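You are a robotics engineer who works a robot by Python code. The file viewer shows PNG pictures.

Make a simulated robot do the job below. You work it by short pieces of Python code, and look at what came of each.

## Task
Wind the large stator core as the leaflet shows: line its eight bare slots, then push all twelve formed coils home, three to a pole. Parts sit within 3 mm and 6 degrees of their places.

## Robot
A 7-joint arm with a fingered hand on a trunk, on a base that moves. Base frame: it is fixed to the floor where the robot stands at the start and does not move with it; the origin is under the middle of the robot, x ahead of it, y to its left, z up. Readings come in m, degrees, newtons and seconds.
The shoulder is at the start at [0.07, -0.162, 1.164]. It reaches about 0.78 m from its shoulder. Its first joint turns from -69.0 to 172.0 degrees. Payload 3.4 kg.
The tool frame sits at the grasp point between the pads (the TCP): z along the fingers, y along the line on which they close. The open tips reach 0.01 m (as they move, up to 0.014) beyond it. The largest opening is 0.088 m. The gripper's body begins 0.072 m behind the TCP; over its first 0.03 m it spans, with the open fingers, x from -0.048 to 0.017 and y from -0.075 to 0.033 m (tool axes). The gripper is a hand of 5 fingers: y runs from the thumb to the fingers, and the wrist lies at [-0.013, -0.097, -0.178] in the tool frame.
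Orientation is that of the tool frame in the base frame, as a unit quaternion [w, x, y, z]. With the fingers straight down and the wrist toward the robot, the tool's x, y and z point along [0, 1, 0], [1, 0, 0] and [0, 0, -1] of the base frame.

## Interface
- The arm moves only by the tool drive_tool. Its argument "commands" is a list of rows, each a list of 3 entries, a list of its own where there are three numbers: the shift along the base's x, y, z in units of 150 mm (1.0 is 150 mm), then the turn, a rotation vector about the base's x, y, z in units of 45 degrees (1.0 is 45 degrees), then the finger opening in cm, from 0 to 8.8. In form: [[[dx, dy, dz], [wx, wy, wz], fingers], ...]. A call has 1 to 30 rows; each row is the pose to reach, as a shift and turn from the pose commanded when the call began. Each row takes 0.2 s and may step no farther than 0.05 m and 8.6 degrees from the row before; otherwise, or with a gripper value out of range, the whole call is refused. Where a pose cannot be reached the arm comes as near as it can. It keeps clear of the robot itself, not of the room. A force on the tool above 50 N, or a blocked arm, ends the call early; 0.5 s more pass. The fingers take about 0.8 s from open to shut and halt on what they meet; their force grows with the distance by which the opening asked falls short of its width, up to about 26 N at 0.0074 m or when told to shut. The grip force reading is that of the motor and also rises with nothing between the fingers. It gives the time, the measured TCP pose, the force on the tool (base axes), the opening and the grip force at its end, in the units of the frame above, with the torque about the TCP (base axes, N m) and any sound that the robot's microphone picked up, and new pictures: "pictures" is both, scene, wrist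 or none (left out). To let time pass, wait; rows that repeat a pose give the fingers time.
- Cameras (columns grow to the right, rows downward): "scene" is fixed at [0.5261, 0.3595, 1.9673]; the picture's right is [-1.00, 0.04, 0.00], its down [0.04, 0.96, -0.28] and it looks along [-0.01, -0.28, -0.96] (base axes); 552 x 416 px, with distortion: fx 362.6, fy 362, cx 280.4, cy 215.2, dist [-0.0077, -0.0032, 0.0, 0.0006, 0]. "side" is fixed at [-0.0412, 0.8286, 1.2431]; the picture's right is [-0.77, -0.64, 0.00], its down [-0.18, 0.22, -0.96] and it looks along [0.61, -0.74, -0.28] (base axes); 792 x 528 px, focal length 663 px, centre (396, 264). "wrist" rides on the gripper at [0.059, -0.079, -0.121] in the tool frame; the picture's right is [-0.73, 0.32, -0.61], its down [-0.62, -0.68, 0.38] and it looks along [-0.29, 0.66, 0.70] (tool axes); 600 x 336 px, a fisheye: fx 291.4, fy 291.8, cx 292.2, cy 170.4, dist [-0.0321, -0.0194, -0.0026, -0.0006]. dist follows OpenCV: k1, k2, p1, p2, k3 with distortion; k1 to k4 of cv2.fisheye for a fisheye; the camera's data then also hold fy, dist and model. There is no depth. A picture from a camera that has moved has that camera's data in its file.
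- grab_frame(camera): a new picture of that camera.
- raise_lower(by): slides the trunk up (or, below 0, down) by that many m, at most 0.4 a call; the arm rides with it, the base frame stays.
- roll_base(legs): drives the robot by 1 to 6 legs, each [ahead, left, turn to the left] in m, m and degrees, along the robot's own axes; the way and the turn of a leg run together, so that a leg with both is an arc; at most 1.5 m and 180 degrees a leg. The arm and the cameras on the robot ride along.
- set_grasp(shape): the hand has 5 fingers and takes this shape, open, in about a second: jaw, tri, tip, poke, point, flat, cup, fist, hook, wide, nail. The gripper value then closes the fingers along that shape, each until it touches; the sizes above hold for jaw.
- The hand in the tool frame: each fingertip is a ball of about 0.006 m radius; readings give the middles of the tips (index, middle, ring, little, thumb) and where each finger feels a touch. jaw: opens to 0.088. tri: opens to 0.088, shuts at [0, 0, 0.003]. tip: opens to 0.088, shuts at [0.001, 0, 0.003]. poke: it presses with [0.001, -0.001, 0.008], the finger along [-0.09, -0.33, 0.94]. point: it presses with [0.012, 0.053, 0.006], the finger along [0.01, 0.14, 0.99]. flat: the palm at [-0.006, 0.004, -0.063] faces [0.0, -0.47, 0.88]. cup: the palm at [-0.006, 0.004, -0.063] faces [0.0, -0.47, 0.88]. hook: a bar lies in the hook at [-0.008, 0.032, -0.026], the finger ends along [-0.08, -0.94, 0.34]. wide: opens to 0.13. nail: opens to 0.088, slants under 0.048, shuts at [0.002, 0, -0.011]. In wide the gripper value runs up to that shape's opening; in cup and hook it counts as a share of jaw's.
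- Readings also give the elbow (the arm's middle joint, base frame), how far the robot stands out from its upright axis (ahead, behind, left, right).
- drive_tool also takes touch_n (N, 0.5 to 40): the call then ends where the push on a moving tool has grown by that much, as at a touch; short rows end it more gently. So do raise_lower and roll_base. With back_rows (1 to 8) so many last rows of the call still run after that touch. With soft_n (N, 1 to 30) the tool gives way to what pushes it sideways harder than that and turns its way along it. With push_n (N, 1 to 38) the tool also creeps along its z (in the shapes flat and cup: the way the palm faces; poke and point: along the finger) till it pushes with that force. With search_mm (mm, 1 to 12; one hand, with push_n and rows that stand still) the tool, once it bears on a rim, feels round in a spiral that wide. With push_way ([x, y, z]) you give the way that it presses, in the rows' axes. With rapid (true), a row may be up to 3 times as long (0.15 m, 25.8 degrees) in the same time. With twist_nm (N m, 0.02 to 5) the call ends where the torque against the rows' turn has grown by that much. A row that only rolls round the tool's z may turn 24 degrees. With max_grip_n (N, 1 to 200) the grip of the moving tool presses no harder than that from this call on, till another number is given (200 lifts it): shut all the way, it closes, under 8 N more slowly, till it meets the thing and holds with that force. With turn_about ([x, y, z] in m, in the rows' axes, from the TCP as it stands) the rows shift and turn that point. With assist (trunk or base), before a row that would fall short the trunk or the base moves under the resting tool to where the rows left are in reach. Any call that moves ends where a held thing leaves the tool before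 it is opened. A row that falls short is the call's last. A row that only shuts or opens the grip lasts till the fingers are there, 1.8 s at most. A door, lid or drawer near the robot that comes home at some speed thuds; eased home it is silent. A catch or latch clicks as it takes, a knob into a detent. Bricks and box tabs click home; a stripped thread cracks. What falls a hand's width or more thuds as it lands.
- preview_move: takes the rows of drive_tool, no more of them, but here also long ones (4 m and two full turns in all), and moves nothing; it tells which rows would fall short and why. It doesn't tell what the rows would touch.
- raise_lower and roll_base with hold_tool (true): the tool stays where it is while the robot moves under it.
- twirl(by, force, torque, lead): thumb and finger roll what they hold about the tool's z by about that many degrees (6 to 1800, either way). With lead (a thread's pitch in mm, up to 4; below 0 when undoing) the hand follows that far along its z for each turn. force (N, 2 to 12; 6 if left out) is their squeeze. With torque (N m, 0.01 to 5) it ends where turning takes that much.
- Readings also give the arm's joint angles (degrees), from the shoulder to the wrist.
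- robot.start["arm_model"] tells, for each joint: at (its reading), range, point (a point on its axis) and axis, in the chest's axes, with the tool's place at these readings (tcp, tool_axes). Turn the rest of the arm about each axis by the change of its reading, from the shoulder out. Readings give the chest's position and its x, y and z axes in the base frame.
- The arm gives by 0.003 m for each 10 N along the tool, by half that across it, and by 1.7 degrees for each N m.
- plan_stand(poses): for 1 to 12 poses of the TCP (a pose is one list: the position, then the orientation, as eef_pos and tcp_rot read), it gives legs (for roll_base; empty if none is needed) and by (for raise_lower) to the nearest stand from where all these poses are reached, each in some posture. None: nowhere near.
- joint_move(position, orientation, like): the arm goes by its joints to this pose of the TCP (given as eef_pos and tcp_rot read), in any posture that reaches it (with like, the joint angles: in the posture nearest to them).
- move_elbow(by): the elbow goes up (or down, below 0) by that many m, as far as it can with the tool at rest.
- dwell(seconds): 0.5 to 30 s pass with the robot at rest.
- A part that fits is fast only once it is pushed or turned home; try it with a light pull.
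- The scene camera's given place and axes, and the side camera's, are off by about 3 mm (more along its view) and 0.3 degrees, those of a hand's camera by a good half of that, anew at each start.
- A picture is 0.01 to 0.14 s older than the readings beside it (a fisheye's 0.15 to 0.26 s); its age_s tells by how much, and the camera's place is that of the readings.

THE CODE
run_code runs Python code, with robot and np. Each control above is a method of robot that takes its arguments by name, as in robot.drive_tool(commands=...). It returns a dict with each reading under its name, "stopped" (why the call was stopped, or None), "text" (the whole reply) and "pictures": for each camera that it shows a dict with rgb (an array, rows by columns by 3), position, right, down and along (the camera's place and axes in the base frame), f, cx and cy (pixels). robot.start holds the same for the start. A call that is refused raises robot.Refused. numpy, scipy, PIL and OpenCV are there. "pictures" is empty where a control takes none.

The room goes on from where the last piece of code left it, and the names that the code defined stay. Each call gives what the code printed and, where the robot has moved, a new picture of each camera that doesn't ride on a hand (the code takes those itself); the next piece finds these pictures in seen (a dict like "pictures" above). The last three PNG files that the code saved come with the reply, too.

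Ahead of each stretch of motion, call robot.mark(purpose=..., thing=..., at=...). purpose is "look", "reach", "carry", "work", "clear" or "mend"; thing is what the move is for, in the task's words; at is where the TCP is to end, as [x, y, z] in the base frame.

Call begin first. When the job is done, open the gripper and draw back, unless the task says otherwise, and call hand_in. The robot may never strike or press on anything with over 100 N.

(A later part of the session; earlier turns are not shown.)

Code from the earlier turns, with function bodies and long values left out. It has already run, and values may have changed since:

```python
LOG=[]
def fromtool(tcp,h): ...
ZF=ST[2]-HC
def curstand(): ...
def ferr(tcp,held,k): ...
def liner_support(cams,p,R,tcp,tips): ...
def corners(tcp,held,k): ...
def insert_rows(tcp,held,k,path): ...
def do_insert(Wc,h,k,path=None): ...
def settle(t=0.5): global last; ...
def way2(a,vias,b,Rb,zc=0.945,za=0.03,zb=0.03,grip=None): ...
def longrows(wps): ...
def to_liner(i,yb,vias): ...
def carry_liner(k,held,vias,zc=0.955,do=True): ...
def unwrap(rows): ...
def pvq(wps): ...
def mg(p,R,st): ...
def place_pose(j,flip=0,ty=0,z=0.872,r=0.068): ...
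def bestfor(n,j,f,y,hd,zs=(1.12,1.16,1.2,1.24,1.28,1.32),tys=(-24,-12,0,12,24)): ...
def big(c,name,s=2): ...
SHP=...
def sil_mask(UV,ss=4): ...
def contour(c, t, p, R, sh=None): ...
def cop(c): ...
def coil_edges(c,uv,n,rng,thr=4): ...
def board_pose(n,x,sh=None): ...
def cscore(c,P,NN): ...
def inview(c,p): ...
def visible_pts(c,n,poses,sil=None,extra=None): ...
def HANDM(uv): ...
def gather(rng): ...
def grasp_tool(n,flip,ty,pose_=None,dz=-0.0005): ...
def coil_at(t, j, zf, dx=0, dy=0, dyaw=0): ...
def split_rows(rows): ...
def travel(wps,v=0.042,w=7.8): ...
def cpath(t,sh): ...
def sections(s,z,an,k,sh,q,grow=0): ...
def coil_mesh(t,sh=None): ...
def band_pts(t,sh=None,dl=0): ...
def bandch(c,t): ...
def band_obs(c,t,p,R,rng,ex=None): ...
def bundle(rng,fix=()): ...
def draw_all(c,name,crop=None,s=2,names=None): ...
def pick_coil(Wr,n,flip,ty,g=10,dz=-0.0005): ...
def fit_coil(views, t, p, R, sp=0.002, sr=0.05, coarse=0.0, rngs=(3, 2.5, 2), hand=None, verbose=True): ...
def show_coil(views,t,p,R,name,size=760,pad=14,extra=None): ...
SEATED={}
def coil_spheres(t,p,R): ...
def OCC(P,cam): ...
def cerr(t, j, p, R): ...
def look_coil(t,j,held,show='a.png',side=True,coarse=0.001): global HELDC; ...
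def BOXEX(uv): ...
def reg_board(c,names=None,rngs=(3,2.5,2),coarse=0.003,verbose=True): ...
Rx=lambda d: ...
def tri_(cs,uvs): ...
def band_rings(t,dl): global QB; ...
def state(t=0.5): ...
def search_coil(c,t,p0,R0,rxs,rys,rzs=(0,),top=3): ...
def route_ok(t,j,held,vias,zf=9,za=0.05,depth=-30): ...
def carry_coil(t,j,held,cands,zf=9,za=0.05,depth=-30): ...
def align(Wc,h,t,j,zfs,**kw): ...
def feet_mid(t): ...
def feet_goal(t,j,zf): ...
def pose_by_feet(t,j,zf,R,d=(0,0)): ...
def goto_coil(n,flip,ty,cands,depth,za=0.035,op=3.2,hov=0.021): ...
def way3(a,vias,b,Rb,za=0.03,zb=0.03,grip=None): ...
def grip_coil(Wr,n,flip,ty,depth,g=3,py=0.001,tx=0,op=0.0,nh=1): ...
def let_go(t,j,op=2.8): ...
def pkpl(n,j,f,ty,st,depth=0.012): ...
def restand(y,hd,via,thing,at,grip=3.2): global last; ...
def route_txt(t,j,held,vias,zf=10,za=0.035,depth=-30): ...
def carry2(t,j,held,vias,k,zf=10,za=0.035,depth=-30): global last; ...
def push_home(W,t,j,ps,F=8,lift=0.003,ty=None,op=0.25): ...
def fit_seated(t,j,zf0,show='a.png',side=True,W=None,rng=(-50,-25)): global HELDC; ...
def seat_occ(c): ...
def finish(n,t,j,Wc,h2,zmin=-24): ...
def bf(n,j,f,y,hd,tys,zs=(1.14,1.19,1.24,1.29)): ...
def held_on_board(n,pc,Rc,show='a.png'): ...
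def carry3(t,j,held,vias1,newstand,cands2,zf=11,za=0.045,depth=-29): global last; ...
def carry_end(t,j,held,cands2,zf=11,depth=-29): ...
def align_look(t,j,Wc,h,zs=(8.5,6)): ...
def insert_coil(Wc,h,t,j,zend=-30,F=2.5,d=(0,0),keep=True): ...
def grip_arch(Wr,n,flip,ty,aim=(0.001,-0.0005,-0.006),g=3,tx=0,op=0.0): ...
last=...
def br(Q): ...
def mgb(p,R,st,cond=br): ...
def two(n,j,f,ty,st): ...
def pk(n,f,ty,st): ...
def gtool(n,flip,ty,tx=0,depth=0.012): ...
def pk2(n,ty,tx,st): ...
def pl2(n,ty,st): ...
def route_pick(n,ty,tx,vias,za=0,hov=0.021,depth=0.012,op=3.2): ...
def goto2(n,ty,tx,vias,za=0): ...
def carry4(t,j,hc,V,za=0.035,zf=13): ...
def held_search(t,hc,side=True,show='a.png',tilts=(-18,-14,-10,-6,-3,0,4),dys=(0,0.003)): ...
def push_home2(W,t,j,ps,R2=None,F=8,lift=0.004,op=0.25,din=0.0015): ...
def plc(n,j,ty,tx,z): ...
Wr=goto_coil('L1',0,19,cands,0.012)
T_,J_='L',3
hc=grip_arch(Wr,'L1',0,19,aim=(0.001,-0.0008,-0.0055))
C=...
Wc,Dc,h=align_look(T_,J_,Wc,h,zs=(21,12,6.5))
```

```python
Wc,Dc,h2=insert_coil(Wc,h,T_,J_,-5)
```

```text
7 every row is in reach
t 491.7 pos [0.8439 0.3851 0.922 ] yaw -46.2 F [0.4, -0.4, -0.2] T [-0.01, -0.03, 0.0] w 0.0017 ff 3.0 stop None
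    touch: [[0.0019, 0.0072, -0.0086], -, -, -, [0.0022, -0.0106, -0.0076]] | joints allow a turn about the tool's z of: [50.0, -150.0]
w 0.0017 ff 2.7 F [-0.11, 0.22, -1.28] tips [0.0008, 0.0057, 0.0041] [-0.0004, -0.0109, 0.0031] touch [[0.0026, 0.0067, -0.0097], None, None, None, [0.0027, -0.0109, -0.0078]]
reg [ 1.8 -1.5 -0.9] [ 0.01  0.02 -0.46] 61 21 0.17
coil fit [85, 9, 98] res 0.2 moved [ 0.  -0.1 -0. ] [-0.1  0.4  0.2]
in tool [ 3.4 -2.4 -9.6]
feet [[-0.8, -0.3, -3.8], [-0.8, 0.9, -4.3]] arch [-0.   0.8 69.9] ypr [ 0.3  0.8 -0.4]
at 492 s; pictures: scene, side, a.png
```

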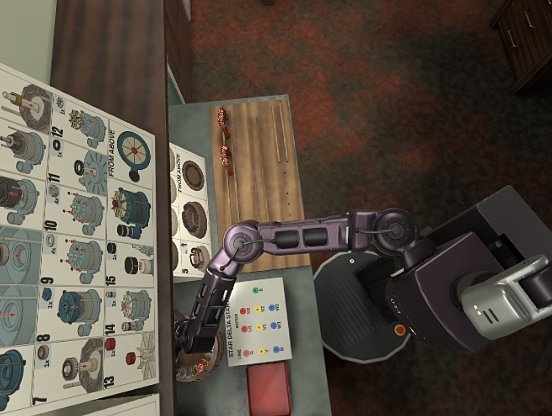

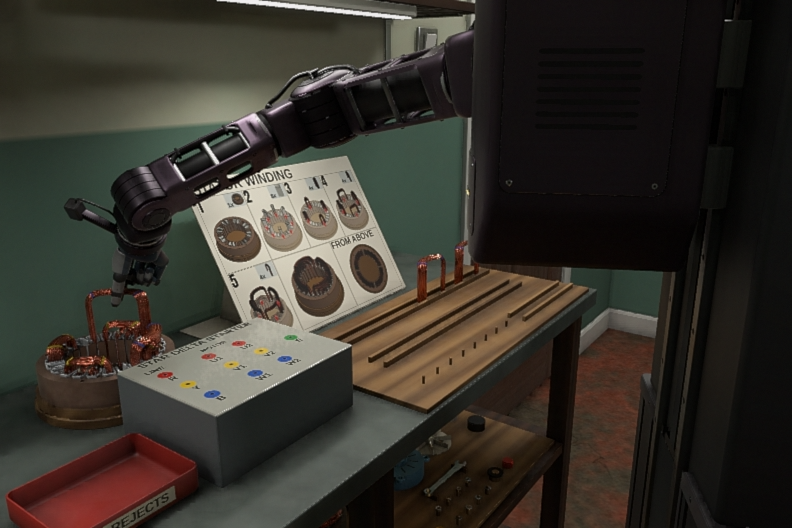

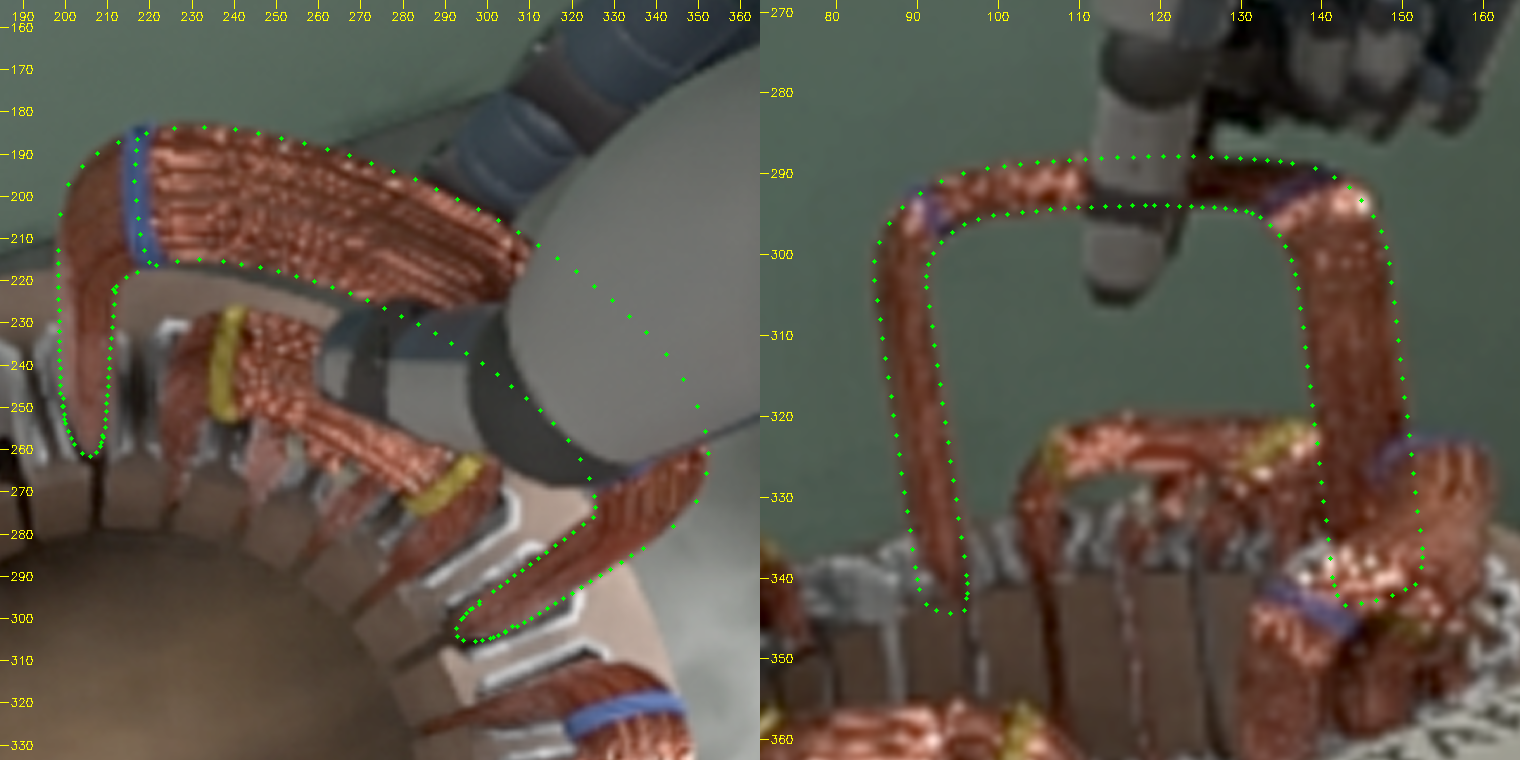

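```python
def finishL(n,t,j,Wc,h2,zmin=-21,op=3.1):
    pc,Rc_=fromtool(Wc['tcp'],h2); z=(pc+Rc_@feet_mid(t))[2]*1000-ZF*1000
    if z>zmin: print('not deep enough',z); return False
    Wq,Dq,ps=let_go(t,j,op=op)
    if ps[0][2]-ZF>SHP['H'+t]-0.036: print('stands high'); return False
    push_home2(Wq,t,j,ps,lift=0.004)
    SEATED[n]=coil_at(t,j,-45.5,dx=0.3); return True
Wc,Dc,h2=insert_coil(Wc,h2,T_,J_,-27)
if not LOG[-1]['stopped']: finishL('L1',T_,J_,Wc,h2)
print(last['joint angles'],last['elbow'],curstand())
```

```text
7 every row is in reach
t 494.1 pos [0.8442 0.3835 0.8976] yaw -46.3 F [0.5, 0.2, -1.0] T [-0.01, 0.05, -0.02] w 0.0017 ff 3.5 stop None
    touch: [[0.0009, 0.0076, -0.0086], -, -, -, [0.0022, -0.0101, -0.0083]] | joints allow a turn about the tool's z of: [50.0, -140.0]
w 0.0017 ff 3.4 F [-0.21, -0.32, -0.7] tips [0.0008, 0.0057, 0.0041] [-0.0004, -0.0109, 0.0031] touch [[0.0021, 0.0067, -0.0088], None, None, None, [0.002, -0.0112, -0.0074]]
reg [ 1.1 -1.4 -0.3] [ 0.01 -0.03 -0.35] 54 21 0.19
coil fit [47, 9, 73] res 0.14 moved [ 0.2  0.1 -0.1] [ 0.   0.4 -0.1]
in tool [ 3.4 -2.2 -9.5]
feet [[0.2, 0.1, -27.5], [-0.1, -0.0, -27.9]] arch [ 0.5  0.4 46.3] ypr [ 0.2  0.3 -0.3]
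t 496.2 pos [0.8443 0.3832 0.8981] yaw -46.3 F [-0.5, 0.4, 1.1] T [-0.03, 0.01, -0.02] w 0.0341 ff 0.1 stop None
    mean force: [0.0, 0.1, -0.49] | joints allow a turn about the tool's z of: [50.0, -140.0]
reg [ 0.9 -1.1 -0.2] [-0.04 -0.04 -0.51] 41 22 0.12
band scan -47.5
coil fit [31, 10, 39] res 0.28 moved [-1.  -0.6  2.7] [0.5 0.8 0.8]
feet [[-0.9, -0.9, -45.0], [-2.0, 1.3, -44.2]] arch [-0.7 -0.6 29.3] ypr [0.8 0.8 0.5]
3 every row is in reach
t 498.9 pos [0.8388 0.3831 0.9082] yaw -46.3 F [-0.2, -0.2, 0.7] T [0.0, -0.01, 0.02] w 0.0017 ff 0.1 stop None
    joints allow a turn about the tool's z of: [50.0, -150.0]
t 500.2 pos [0.8392 0.3842 0.9039] yaw -46.4 F [1.1, -1.7, 3.3] T [0.02, -0.03, 0.01] w 0.0029 ff 0.1 stop stopped in row 4: the force on the tool changed by as much as was asked; the commanded pose now lies on the row's line, as far along as the tool got
    touch: [[-0.0033, 0.0096, 0.0091], -, -, -, -] | joints allow a turn about the tool's z of: [50.0, -150.0] | stopped in row 4: the force on the tool changed by as much as was asked; the commanded pose now lies on the row's line, as far along as the tool got
pressed down by 4.3 mm of 4.0 free []
tips at -34.7 (home about -37)
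[76.9, 35.4, -106.3, 69.3, 41.6, -68.3, 139.9] [0.5905, 0.1981, 1.1801] (np.float64(0.1506), np.float64(0.305), np.float64(30.2), 1.2469)
at 500 s; pictures: scene, side, a.png, b.png
```

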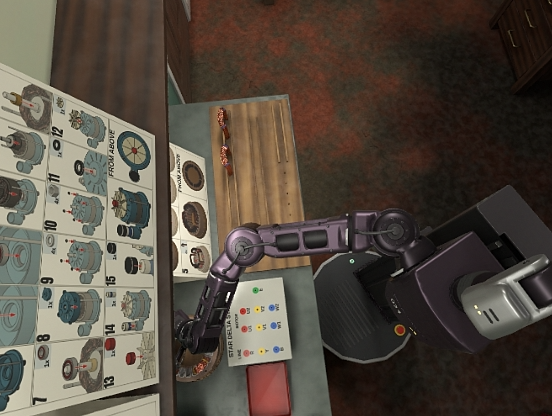

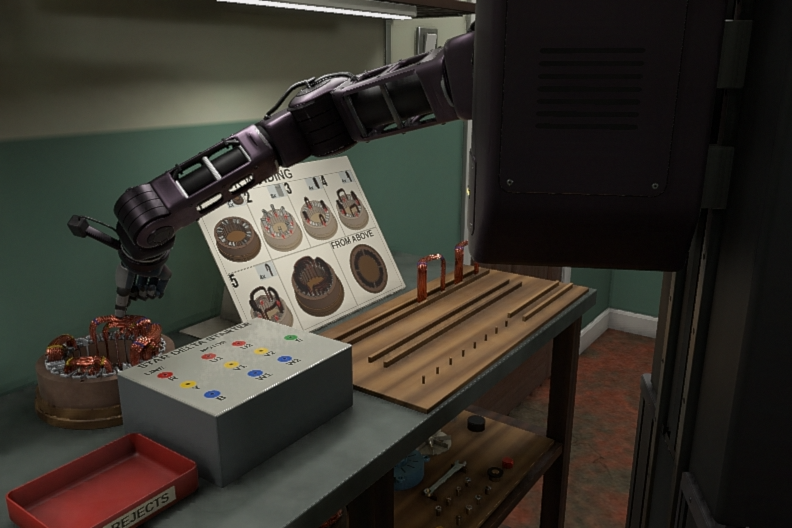

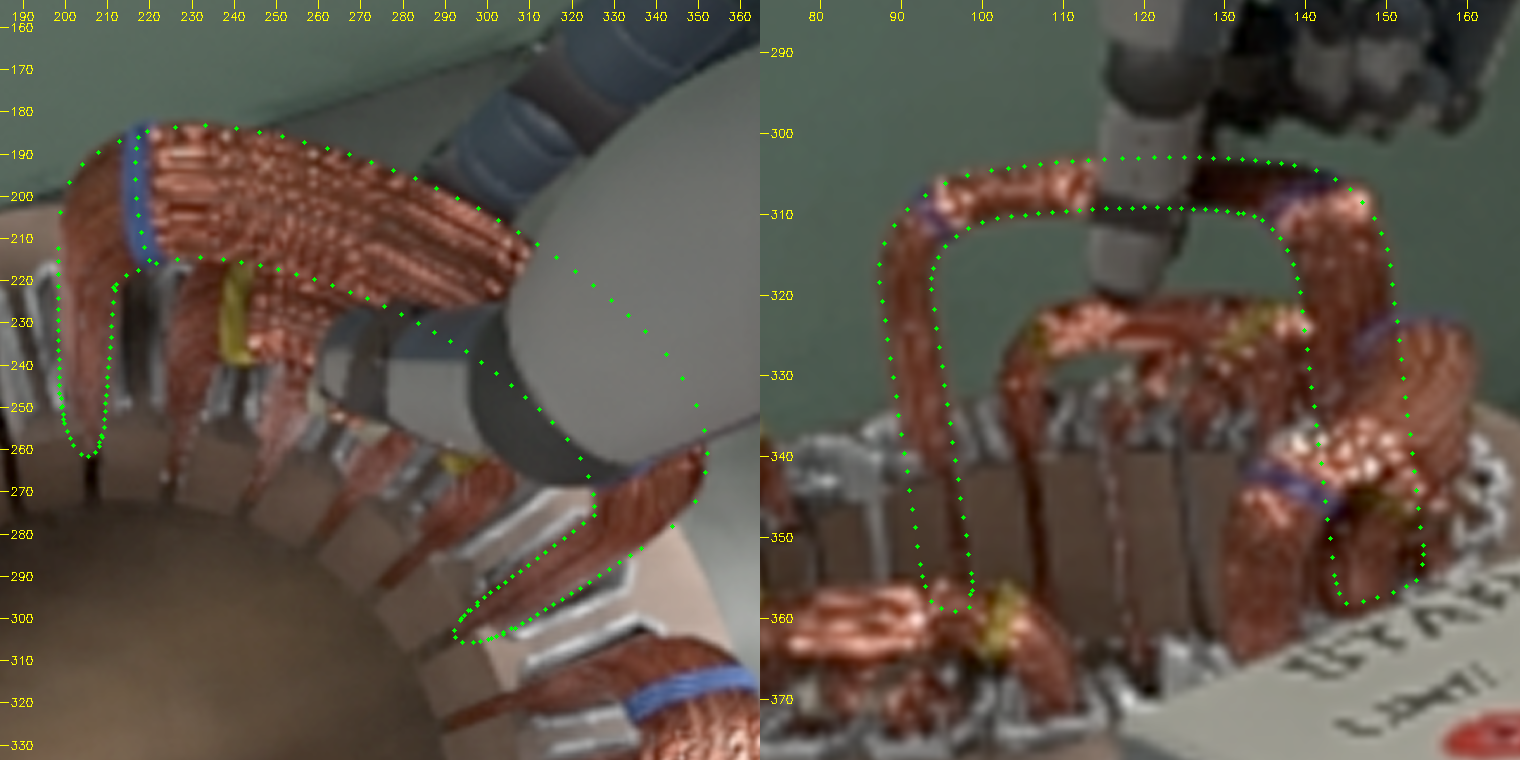

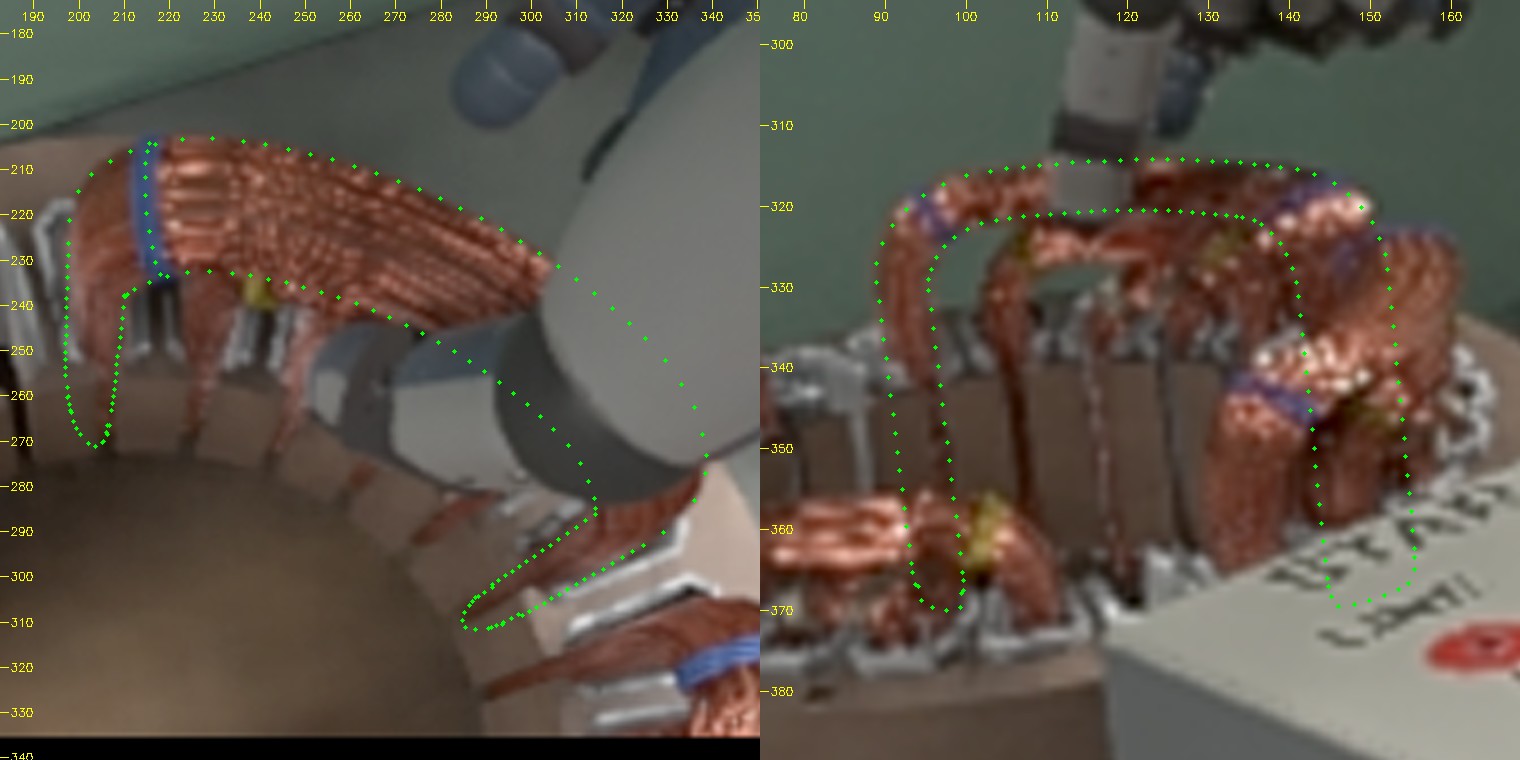

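```python
cands=[[(0.79,0.32,0.955,-34,18),(0.71,0.14,0.955,-8,8),(0.69,-0.04,0.955,4,-2)],[(0.79,0.32,0.955,-30,18),(0.70,0.14,0.96,0,8),(0.68,-0.04,0.955,4,-2)]]
Wr=goto_coil('L2',0,-6,cands,0.012)
print(last['chest position'])
```

```text
16 every row is in reach
18 every row is in reach
t 504.8 pos [ 0.6939 -0.1614  0.9078] yaw 4.6 F [-0.3, 0.5, -0.6] T [0.01, 0.01, 0.02] w 0.0285 ff 0.1 stop None
    joints allow a turn about the tool's z of: [0.0, -30.0]
    [91.2, 107.0, -127.1, 70.1, 116.4, -19.5, -28.0] [0.3861, -0.0903, 1.2274]
board reg [-0.8  1.1 -0.5] [0.03 0.03 0.  ] 199 0.19
coil fit [130, 10] res 0.29 moved [ 0.3 -0.1 -0.5] [0.1 0.2 0. ]
[ 0.6952 -0.1624  0.8852] [4.8 0.2 0.1]
[0.1509, 0.3033, 1.2457]
at 505 s; pictures: scene, side, a.png
```

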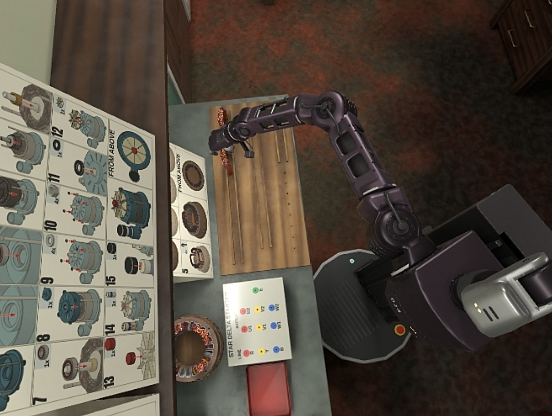

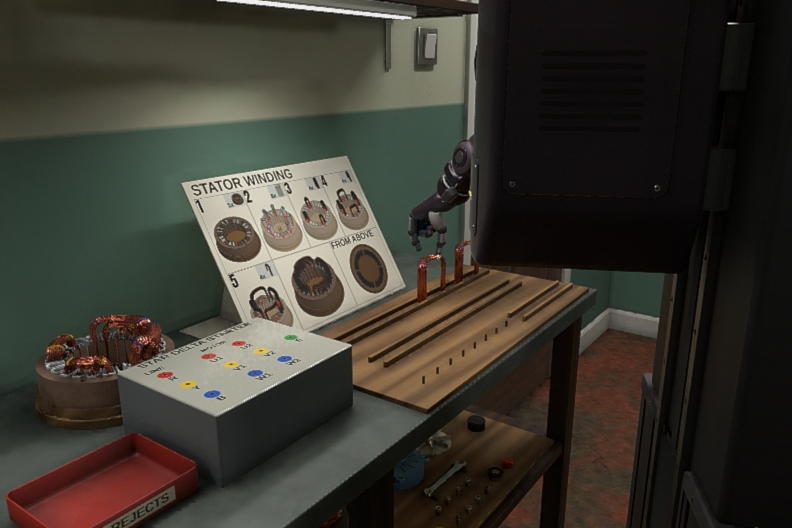

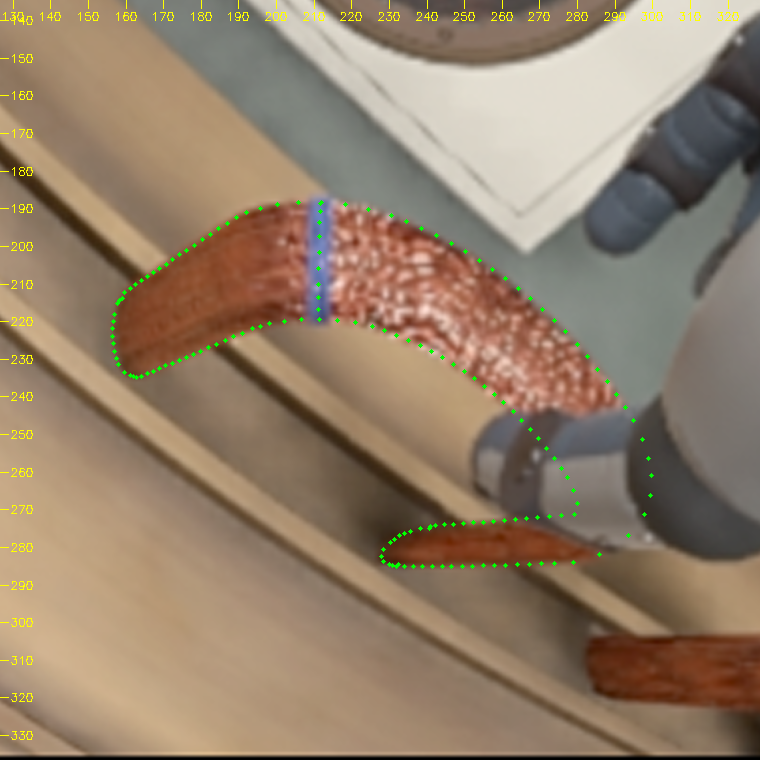

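```python
T_,J_='L',0
hc=grip_arch(Wr,'L2',0,-6,aim=(0.001,-0.0005,-0.0058))
print(last['joint angles'])
C=[[(0.69,-0.09,0.985,9,-6),(0.71,0.12,0.992,22,-6),(0.79,0.37,0.992,36,-6)]]
for v in C: route_ok(T_,J_,hc,v,zf=27,za=0.04)
```

```text
shift [  3.3  -3.5 -30.6] turn [ 0.1 -0.   0.2]
6 every row is in reach
t 507.9 pos [ 0.7    -0.1651  0.8761] yaw 5.0 F [0.5, 0.0, 0.6] T [-0.02, 0.01, -0.01] w 0.001 ff 2.7 stop None
    mean force: [-0.03, 0.1, -0.15] | touch: [[0.0033, 0.0024, -0.0083], -, -, -, [0.0011, -0.0148, -0.0071]] | joints allow a turn about the tool's z of: [0.0, 0.0]
w 0.001 ff 3.1 F [0.04, 0.37, 0.14] tips [0.0006, 0.0057, 0.0039] [-0.0009, -0.0148, 0.0028] touch [[0.0017, 0.0022, -0.0103], None, None, None, [0.0012, -0.0151, -0.0065]]
coil fit [122, 10] res 0.28 moved [-1.6 -0.9 -0. ] [ 0.3 -1.   2.3]
in tool [ 1.3 -5.2 -9.2] ypr [ 7.1 -1.   0.3] rise -0.0
[102.1, 102.6, -144.5, 62.7, 137.8, -16.6, -46.6]
18 every row is in reach
at 509 s; pictures: scene, side, a.png
```

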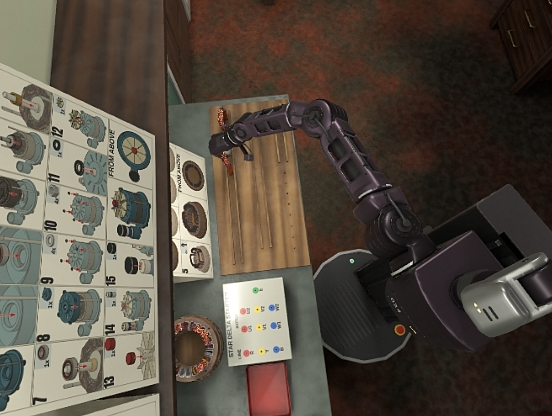

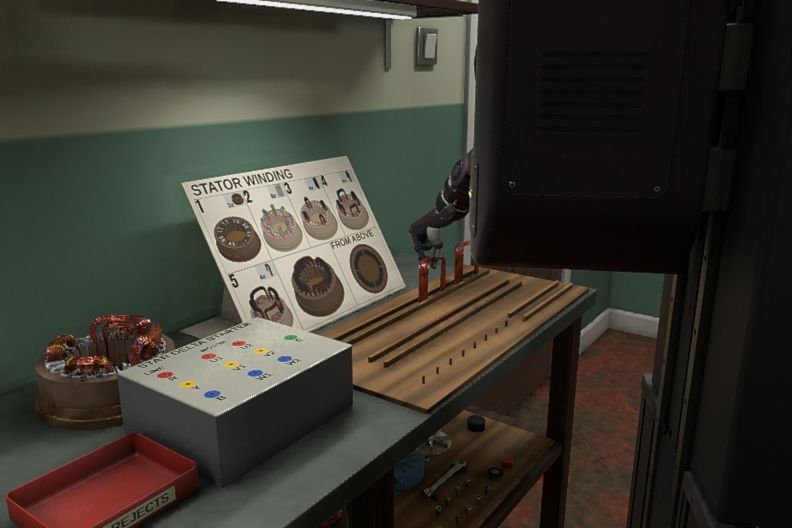

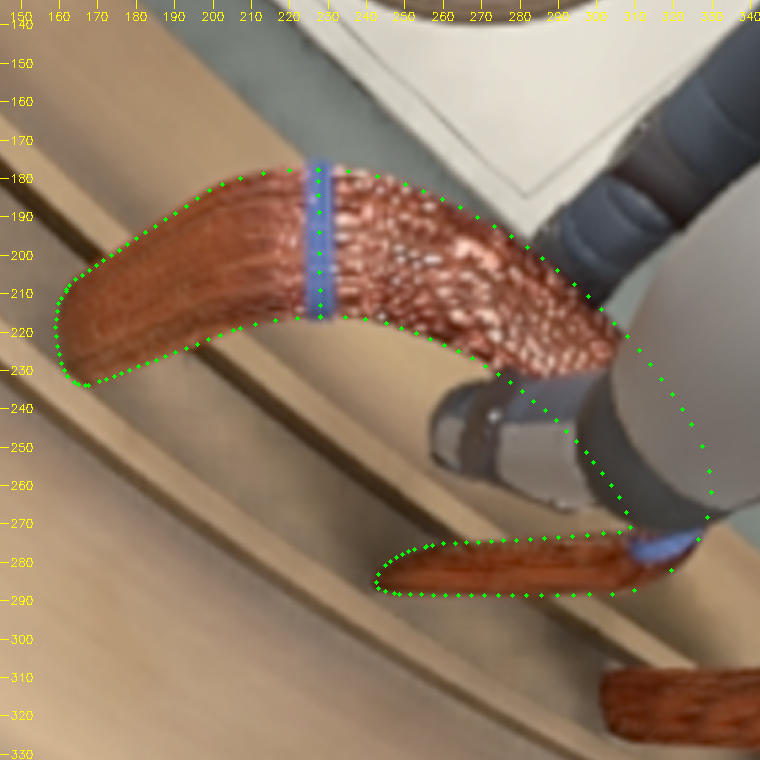

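```python
if carry4(T_,J_,hc,C[0],za=0.04,zf=27):
    h=held_search('L',hc,tilts=(-12,-9,-6,-3,0),dys=(0,0.002))
    Wc,Dc,h=look_coil(T_,J_,h,coarse=0)
```

```text
12 every row is in reach
t 512.2 pos [0.72  0.15  0.992] yaw 23.6 F [0.3, -0.6, -1.0] T [0.03, -0.02, 0.02] w 0.001 ff 2.6 stop None
    touch: [[0.0027, 0.0032, -0.0099], -, -, -, [0.0012, -0.0149, -0.0063]] | joints allow a turn about the tool's z of: [40.0, -90.0]
    [53.5, 94.2, -71.1, 115.5, 53.7, -46.2, 43.5] [0.4561, -0.0615, 1.2512]
13 every row is in reach
t 515.6 pos [0.8528 0.4729 0.9543] yaw 39.4 F [-0.3, 0.1, -2.0] T [-0.02, -0.01, 0.01] w 0.001 ff 2.7 stop None
    touch: [[0.0023, 0.0026, -0.0097], -, -, -, [0.0005, -0.0149, -0.007]] | joints allow a turn about the tool's z of: [60.0, -20.0]
    [71.2, 27.6, -72.0, 49.6, 57.2, -52.1, 14.1] [0.5863, 0.2379, 1.1651]
w 0.001 ff 3.5 F [0.13, -0.11, -0.82] tips [0.0006, 0.0057, 0.0039] [-0.0009, -0.0148, 0.0028] touch [[0.0014, 0.0028, -0.0101], None, None, None, [0.0007, -0.0152, -0.0068]]
score 21.4 in tool [ 1.5 -5.3 -9.2] ypr [41.  -1.1 -2. ]
reg [-0.1 -0.1  0.1] [-0.01 -0.02 -0.16] 119 31 0.11
coil fit [103, 10, 113] res 0.21 moved [ 0.4 -0.1 -0.7] [ 0.   0.1 -0.2]
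in tool [ 1.5 -4.9 -8.5]
feet [[1.3, -3.6, 28.4], [-2.2, -2.9, 25.7]] arch [ -1.8  -1.3 101.3] ypr [-0.9 -1.  -2. ]
at 516 s; pictures: scene, side, a.png
```

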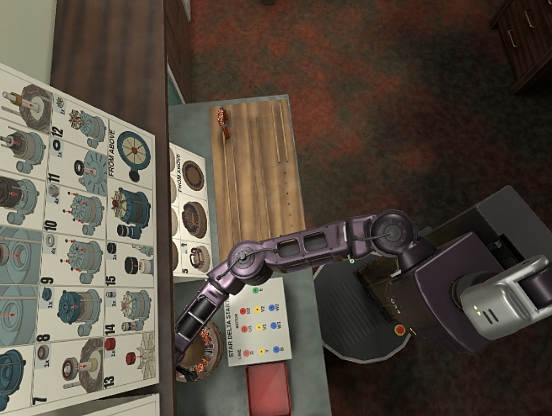

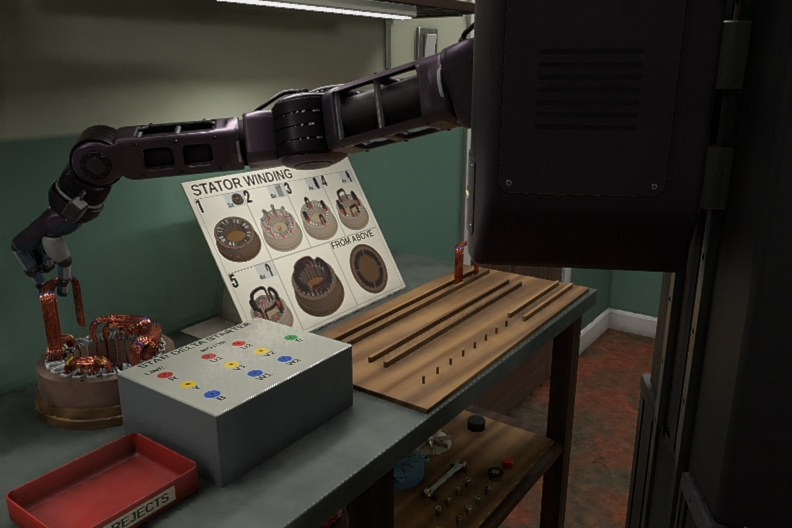

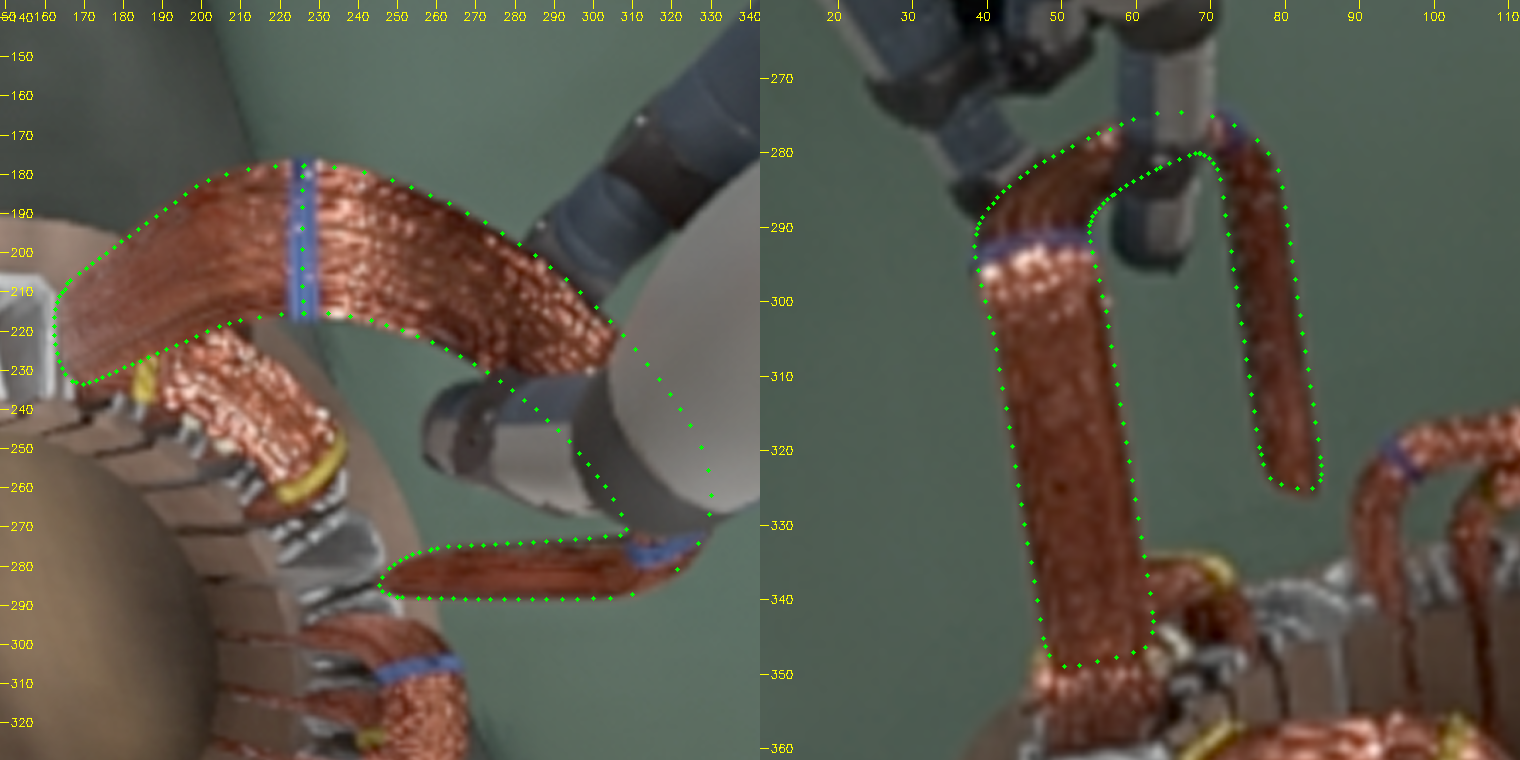

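```python
Wc,Dc,h=align_look(T_,J_,Wc,h,zs=(21,12,6.5))
```

```text
5 every row is in reach
t 517.8 pos [0.854  0.4752 0.9341] yaw 40.2 F [0.5, -0.9, -0.6] T [0.01, 0.02, 0.01] w 0.001 ff 2.7 stop None
    touch: [[0.0022, 0.0028, -0.0097], -, -, -, [0.0013, -0.0156, -0.0069]] | joints allow a turn about the tool's z of: [60.0, -10.0]
w 0.001 ff 2.4 F [0.48, -0.05, -0.97] tips [0.0006, 0.0057, 0.0039] [-0.0009, -0.0148, 0.0028] touch [[0.0022, 0.0024, -0.0096], None, None, None, [0.0014, -0.015, -0.0066]]
[69.7, 25.2, -70.7, 43.7, 60.2, -49.4, 9.1]
reg [-0.4  0.2 -0.3] [-0.   -0.01 -0.17] 87 28 0.1
coil fit [105, 10, 104] res 0.22 moved [-0.   0.1  0.2] [-0.8 -0.2 -0.1]
in tool [ 1.6 -4.9 -8.8]
feet [[0.8, 0.3, 6.9], [0.7, -0.9, 5.7]] arch [ 0.3  0.8 80.5] ypr [-0.2 -0.6 -0.9]
at 518 s; pictures: scene, side, a.png
```

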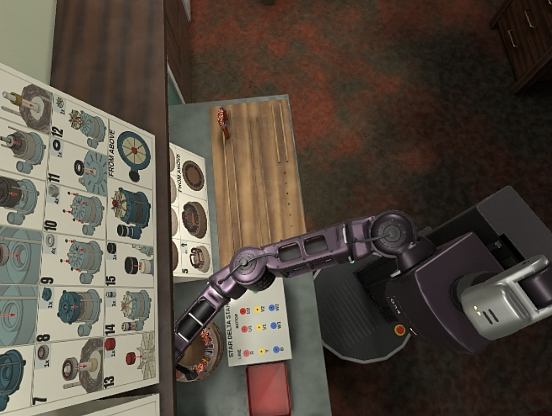

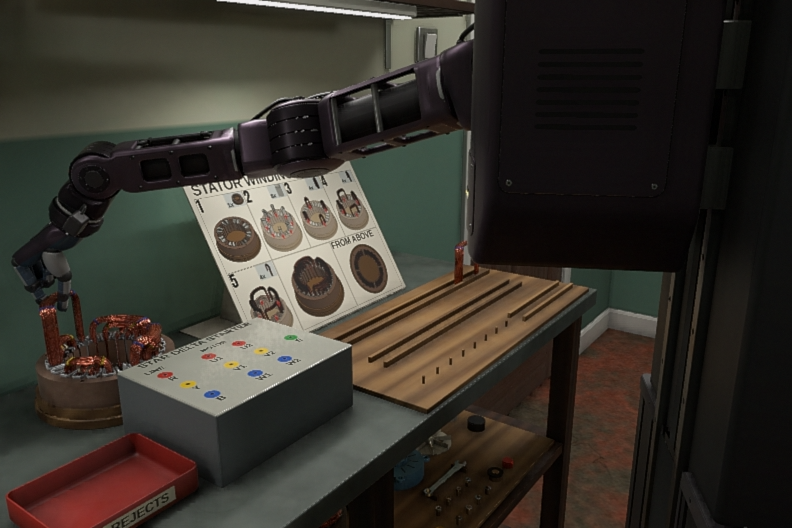

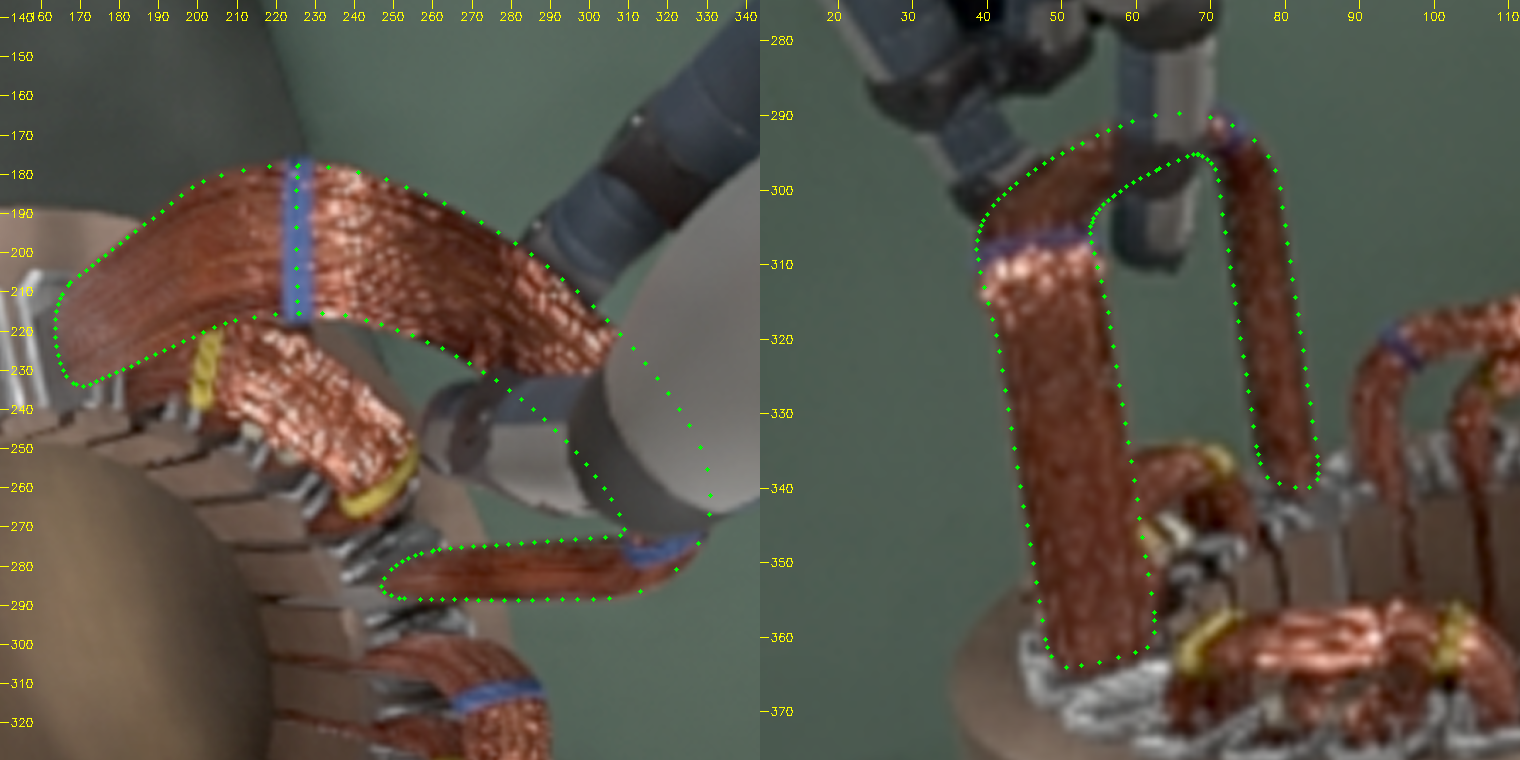

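```python
Wc,Dc,h2=insert_coil(Wc,h,T_,J_,-5)
print(last['joint angles'],last['chest position'])
```

```text
7 every row is in reach
t 520.5 pos [0.8524 0.4766 0.9238] yaw 40.2 F [0.7, -0.5, -1.2] T [-0.01, 0.01, 0.0] w 0.001 ff 3.3 stop None
    touch: [[0.0021, 0.0025, -0.0102], -, -, -, [0.0008, -0.0146, -0.0072]] | joints allow a turn about the tool's z of: [50.0, -10.0]
w 0.001 ff 3.5 F [0.14, 0.16, -1.29] tips [0.0006, 0.0057, 0.0039] [-0.0009, -0.0148, 0.0028] touch [[0.0021, 0.0028, -0.0098], None, None, None, [0.0009, -0.0146, -0.0068]]
reg [ 0.  -0.4  0.3] [ 0.01  0.   -0.16] 87 25 0.1
coil fit [79, 10, 86] res 0.22 moved [-0.1  0.   0.1] [0.4 0.1 0.2]
in tool [ 1.6 -5.  -8.8]
feet [[0.1, 0.5, -3.6], [0.6, 0.1, -3.6]] arch [ 0.3  0.4 70.5] ypr [-0.  -0.1 -0. ]
[69.1, 23.7, -70.1, 40.2, 61.3, -48.2, 6.7] [0.1513, 0.3066, 1.2465]
at 521 s; pictures: scene, side, a.png
```

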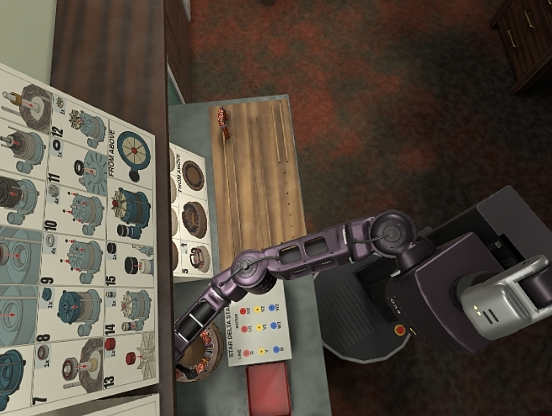

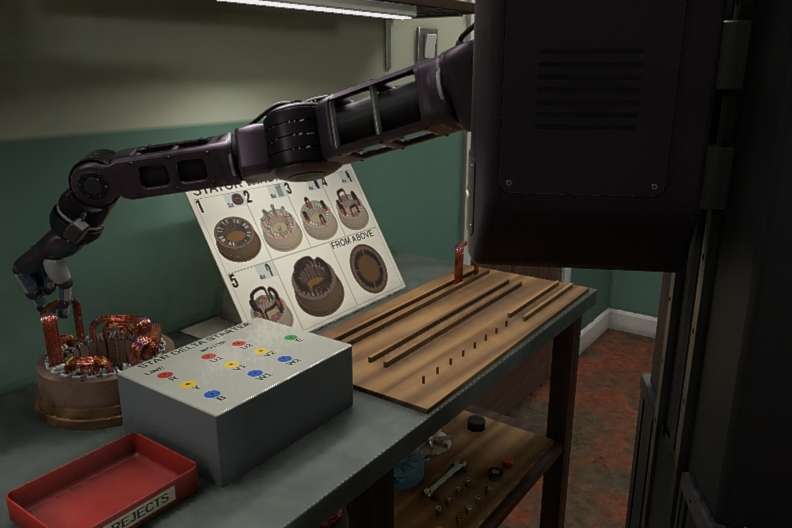

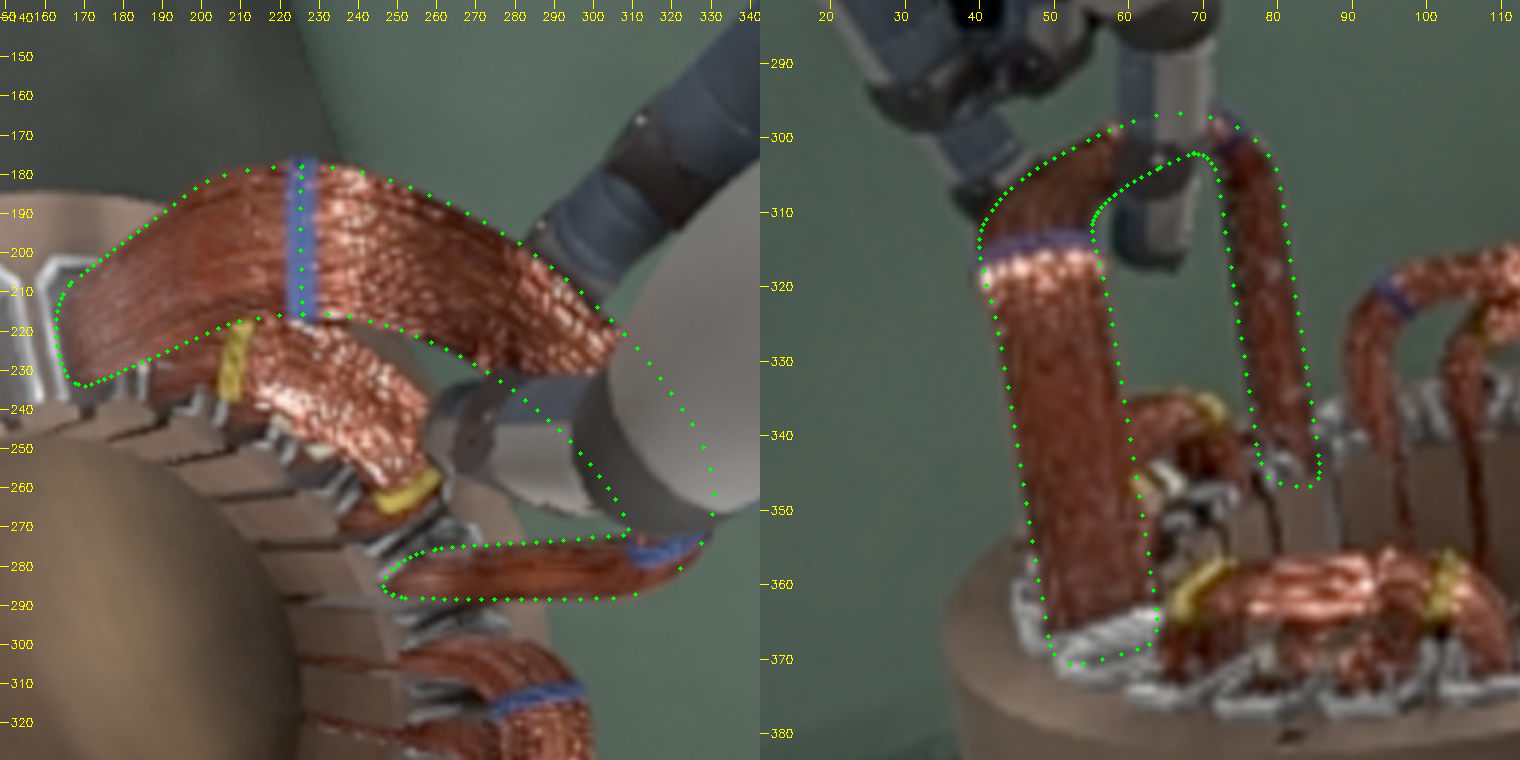

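```python
Wc,Dc,h2=insert_coil(Wc,h2,T_,J_,-27)
if not LOG[-1]['stopped']: finishL('L2',T_,J_,Wc,h2,op=3.4)
print(last['joint angles'],last['elbow'],curstand())
```

```text
7 every row is in reach
t 522.9 pos [0.8532 0.4773 0.9005] yaw 40.2 F [0.4, -0.3, -0.8] T [0.04, -0.03, -0.01] w 0.001 ff 3.2 stop None
    touch: [[0.0017, 0.0034, -0.0099], -, -, -, [-0.0002, -0.0155, -0.0067]] | joints allow a turn about the tool's z of: [50.0, 0.0]
w 0.001 ff 2.6 F [-0.26, -0.29, -1.02] tips [0.0006, 0.0057, 0.0039] [-0.0009, -0.0148, 0.0028] touch [[0.0018, 0.0031, -0.0099], None, None, None, [0.0005, -0.0151, -0.0072]]
reg [-0.3  0.2 -0.1] [-0.    0.01 -0.14] 85 25 0.11
coil fit [46, 10, 58] res 0.23 moved [-0.   0.1 -0.1] [0.8 0.5 0.1]
in tool [ 1.7 -5.1 -8.8]
feet [[-0.7, 1.1, -27.8], [0.8, 1.1, -26.9]] arch [ 0.6  0.5 46.6] ypr [0.1 0.4 0.7]
t 525.0 pos [0.8533 0.4769 0.901 ] yaw 40.2 F [-0.5, -0.1, -0.5] T [0.03, -0.02, 0.02] w 0.0346 ff 0.0 stop None
    mean force: [-0.02, -0.01, -0.55] | joints allow a turn about the tool's z of: [50.0, 0.0]
reg [-0.2  0.3 -0. ] [ 0.01  0.05 -0.18] 77 29 0.11
band scan -46.0
coil fit [37, 10, 33] res 0.22 moved [-0.9  0.6  1.2] [1.5 0.6 0.4]
feet [[-2.4, 1.2, -45.6], [0.1, 2.9, -43.6]] arch [-0.6  0.6 29.3] ypr [0.4 0.6 1.5]
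3 every row is in reach
t 527.7 pos [0.8467 0.4735 0.9063] yaw 40.2 F [-0.4, 0.3, 0.6] T [0.05, 0.02, 0.02] w 0.0015 ff 0.1 stop None
    joints allow a turn about the tool's z of: [60.0, -10.0]
t 529.1 pos [0.8484 0.474  0.9017] yaw 40.1 F [0.3, 0.5, 2.4] T [-0.02, -0.01, -0.01] w 0.0035 ff 0.0 stop stopped in row 4: the force on the tool changed by as much as was asked; the commanded pose now lies on the row's line, as far along as the tool got
    touch: [[-0.0011, 0.0069, 0.0077], -, -, -, [0.0005, -0.0063, 0.0081]] | joints allow a turn about the tool's z of: [50.0, -10.0] | stopped in row 4: the force on the tool changed by as much as was asked; the commanded pose now lies on the row's line, as far along as the tool got
pressed down by 4.6 mm of 4.0 free []
tips at -37.1 (home about -37)
[66.4, 23.4, -69.4, 39.7, 60.0, -45.5, 6.8] [0.5755, 0.2581, 1.1408] (np.float64(0.1506), np.float64(0.305), np.float64(30.2), 1.2466)
at 529 s; pictures: scene, side, a.png, b.png
```

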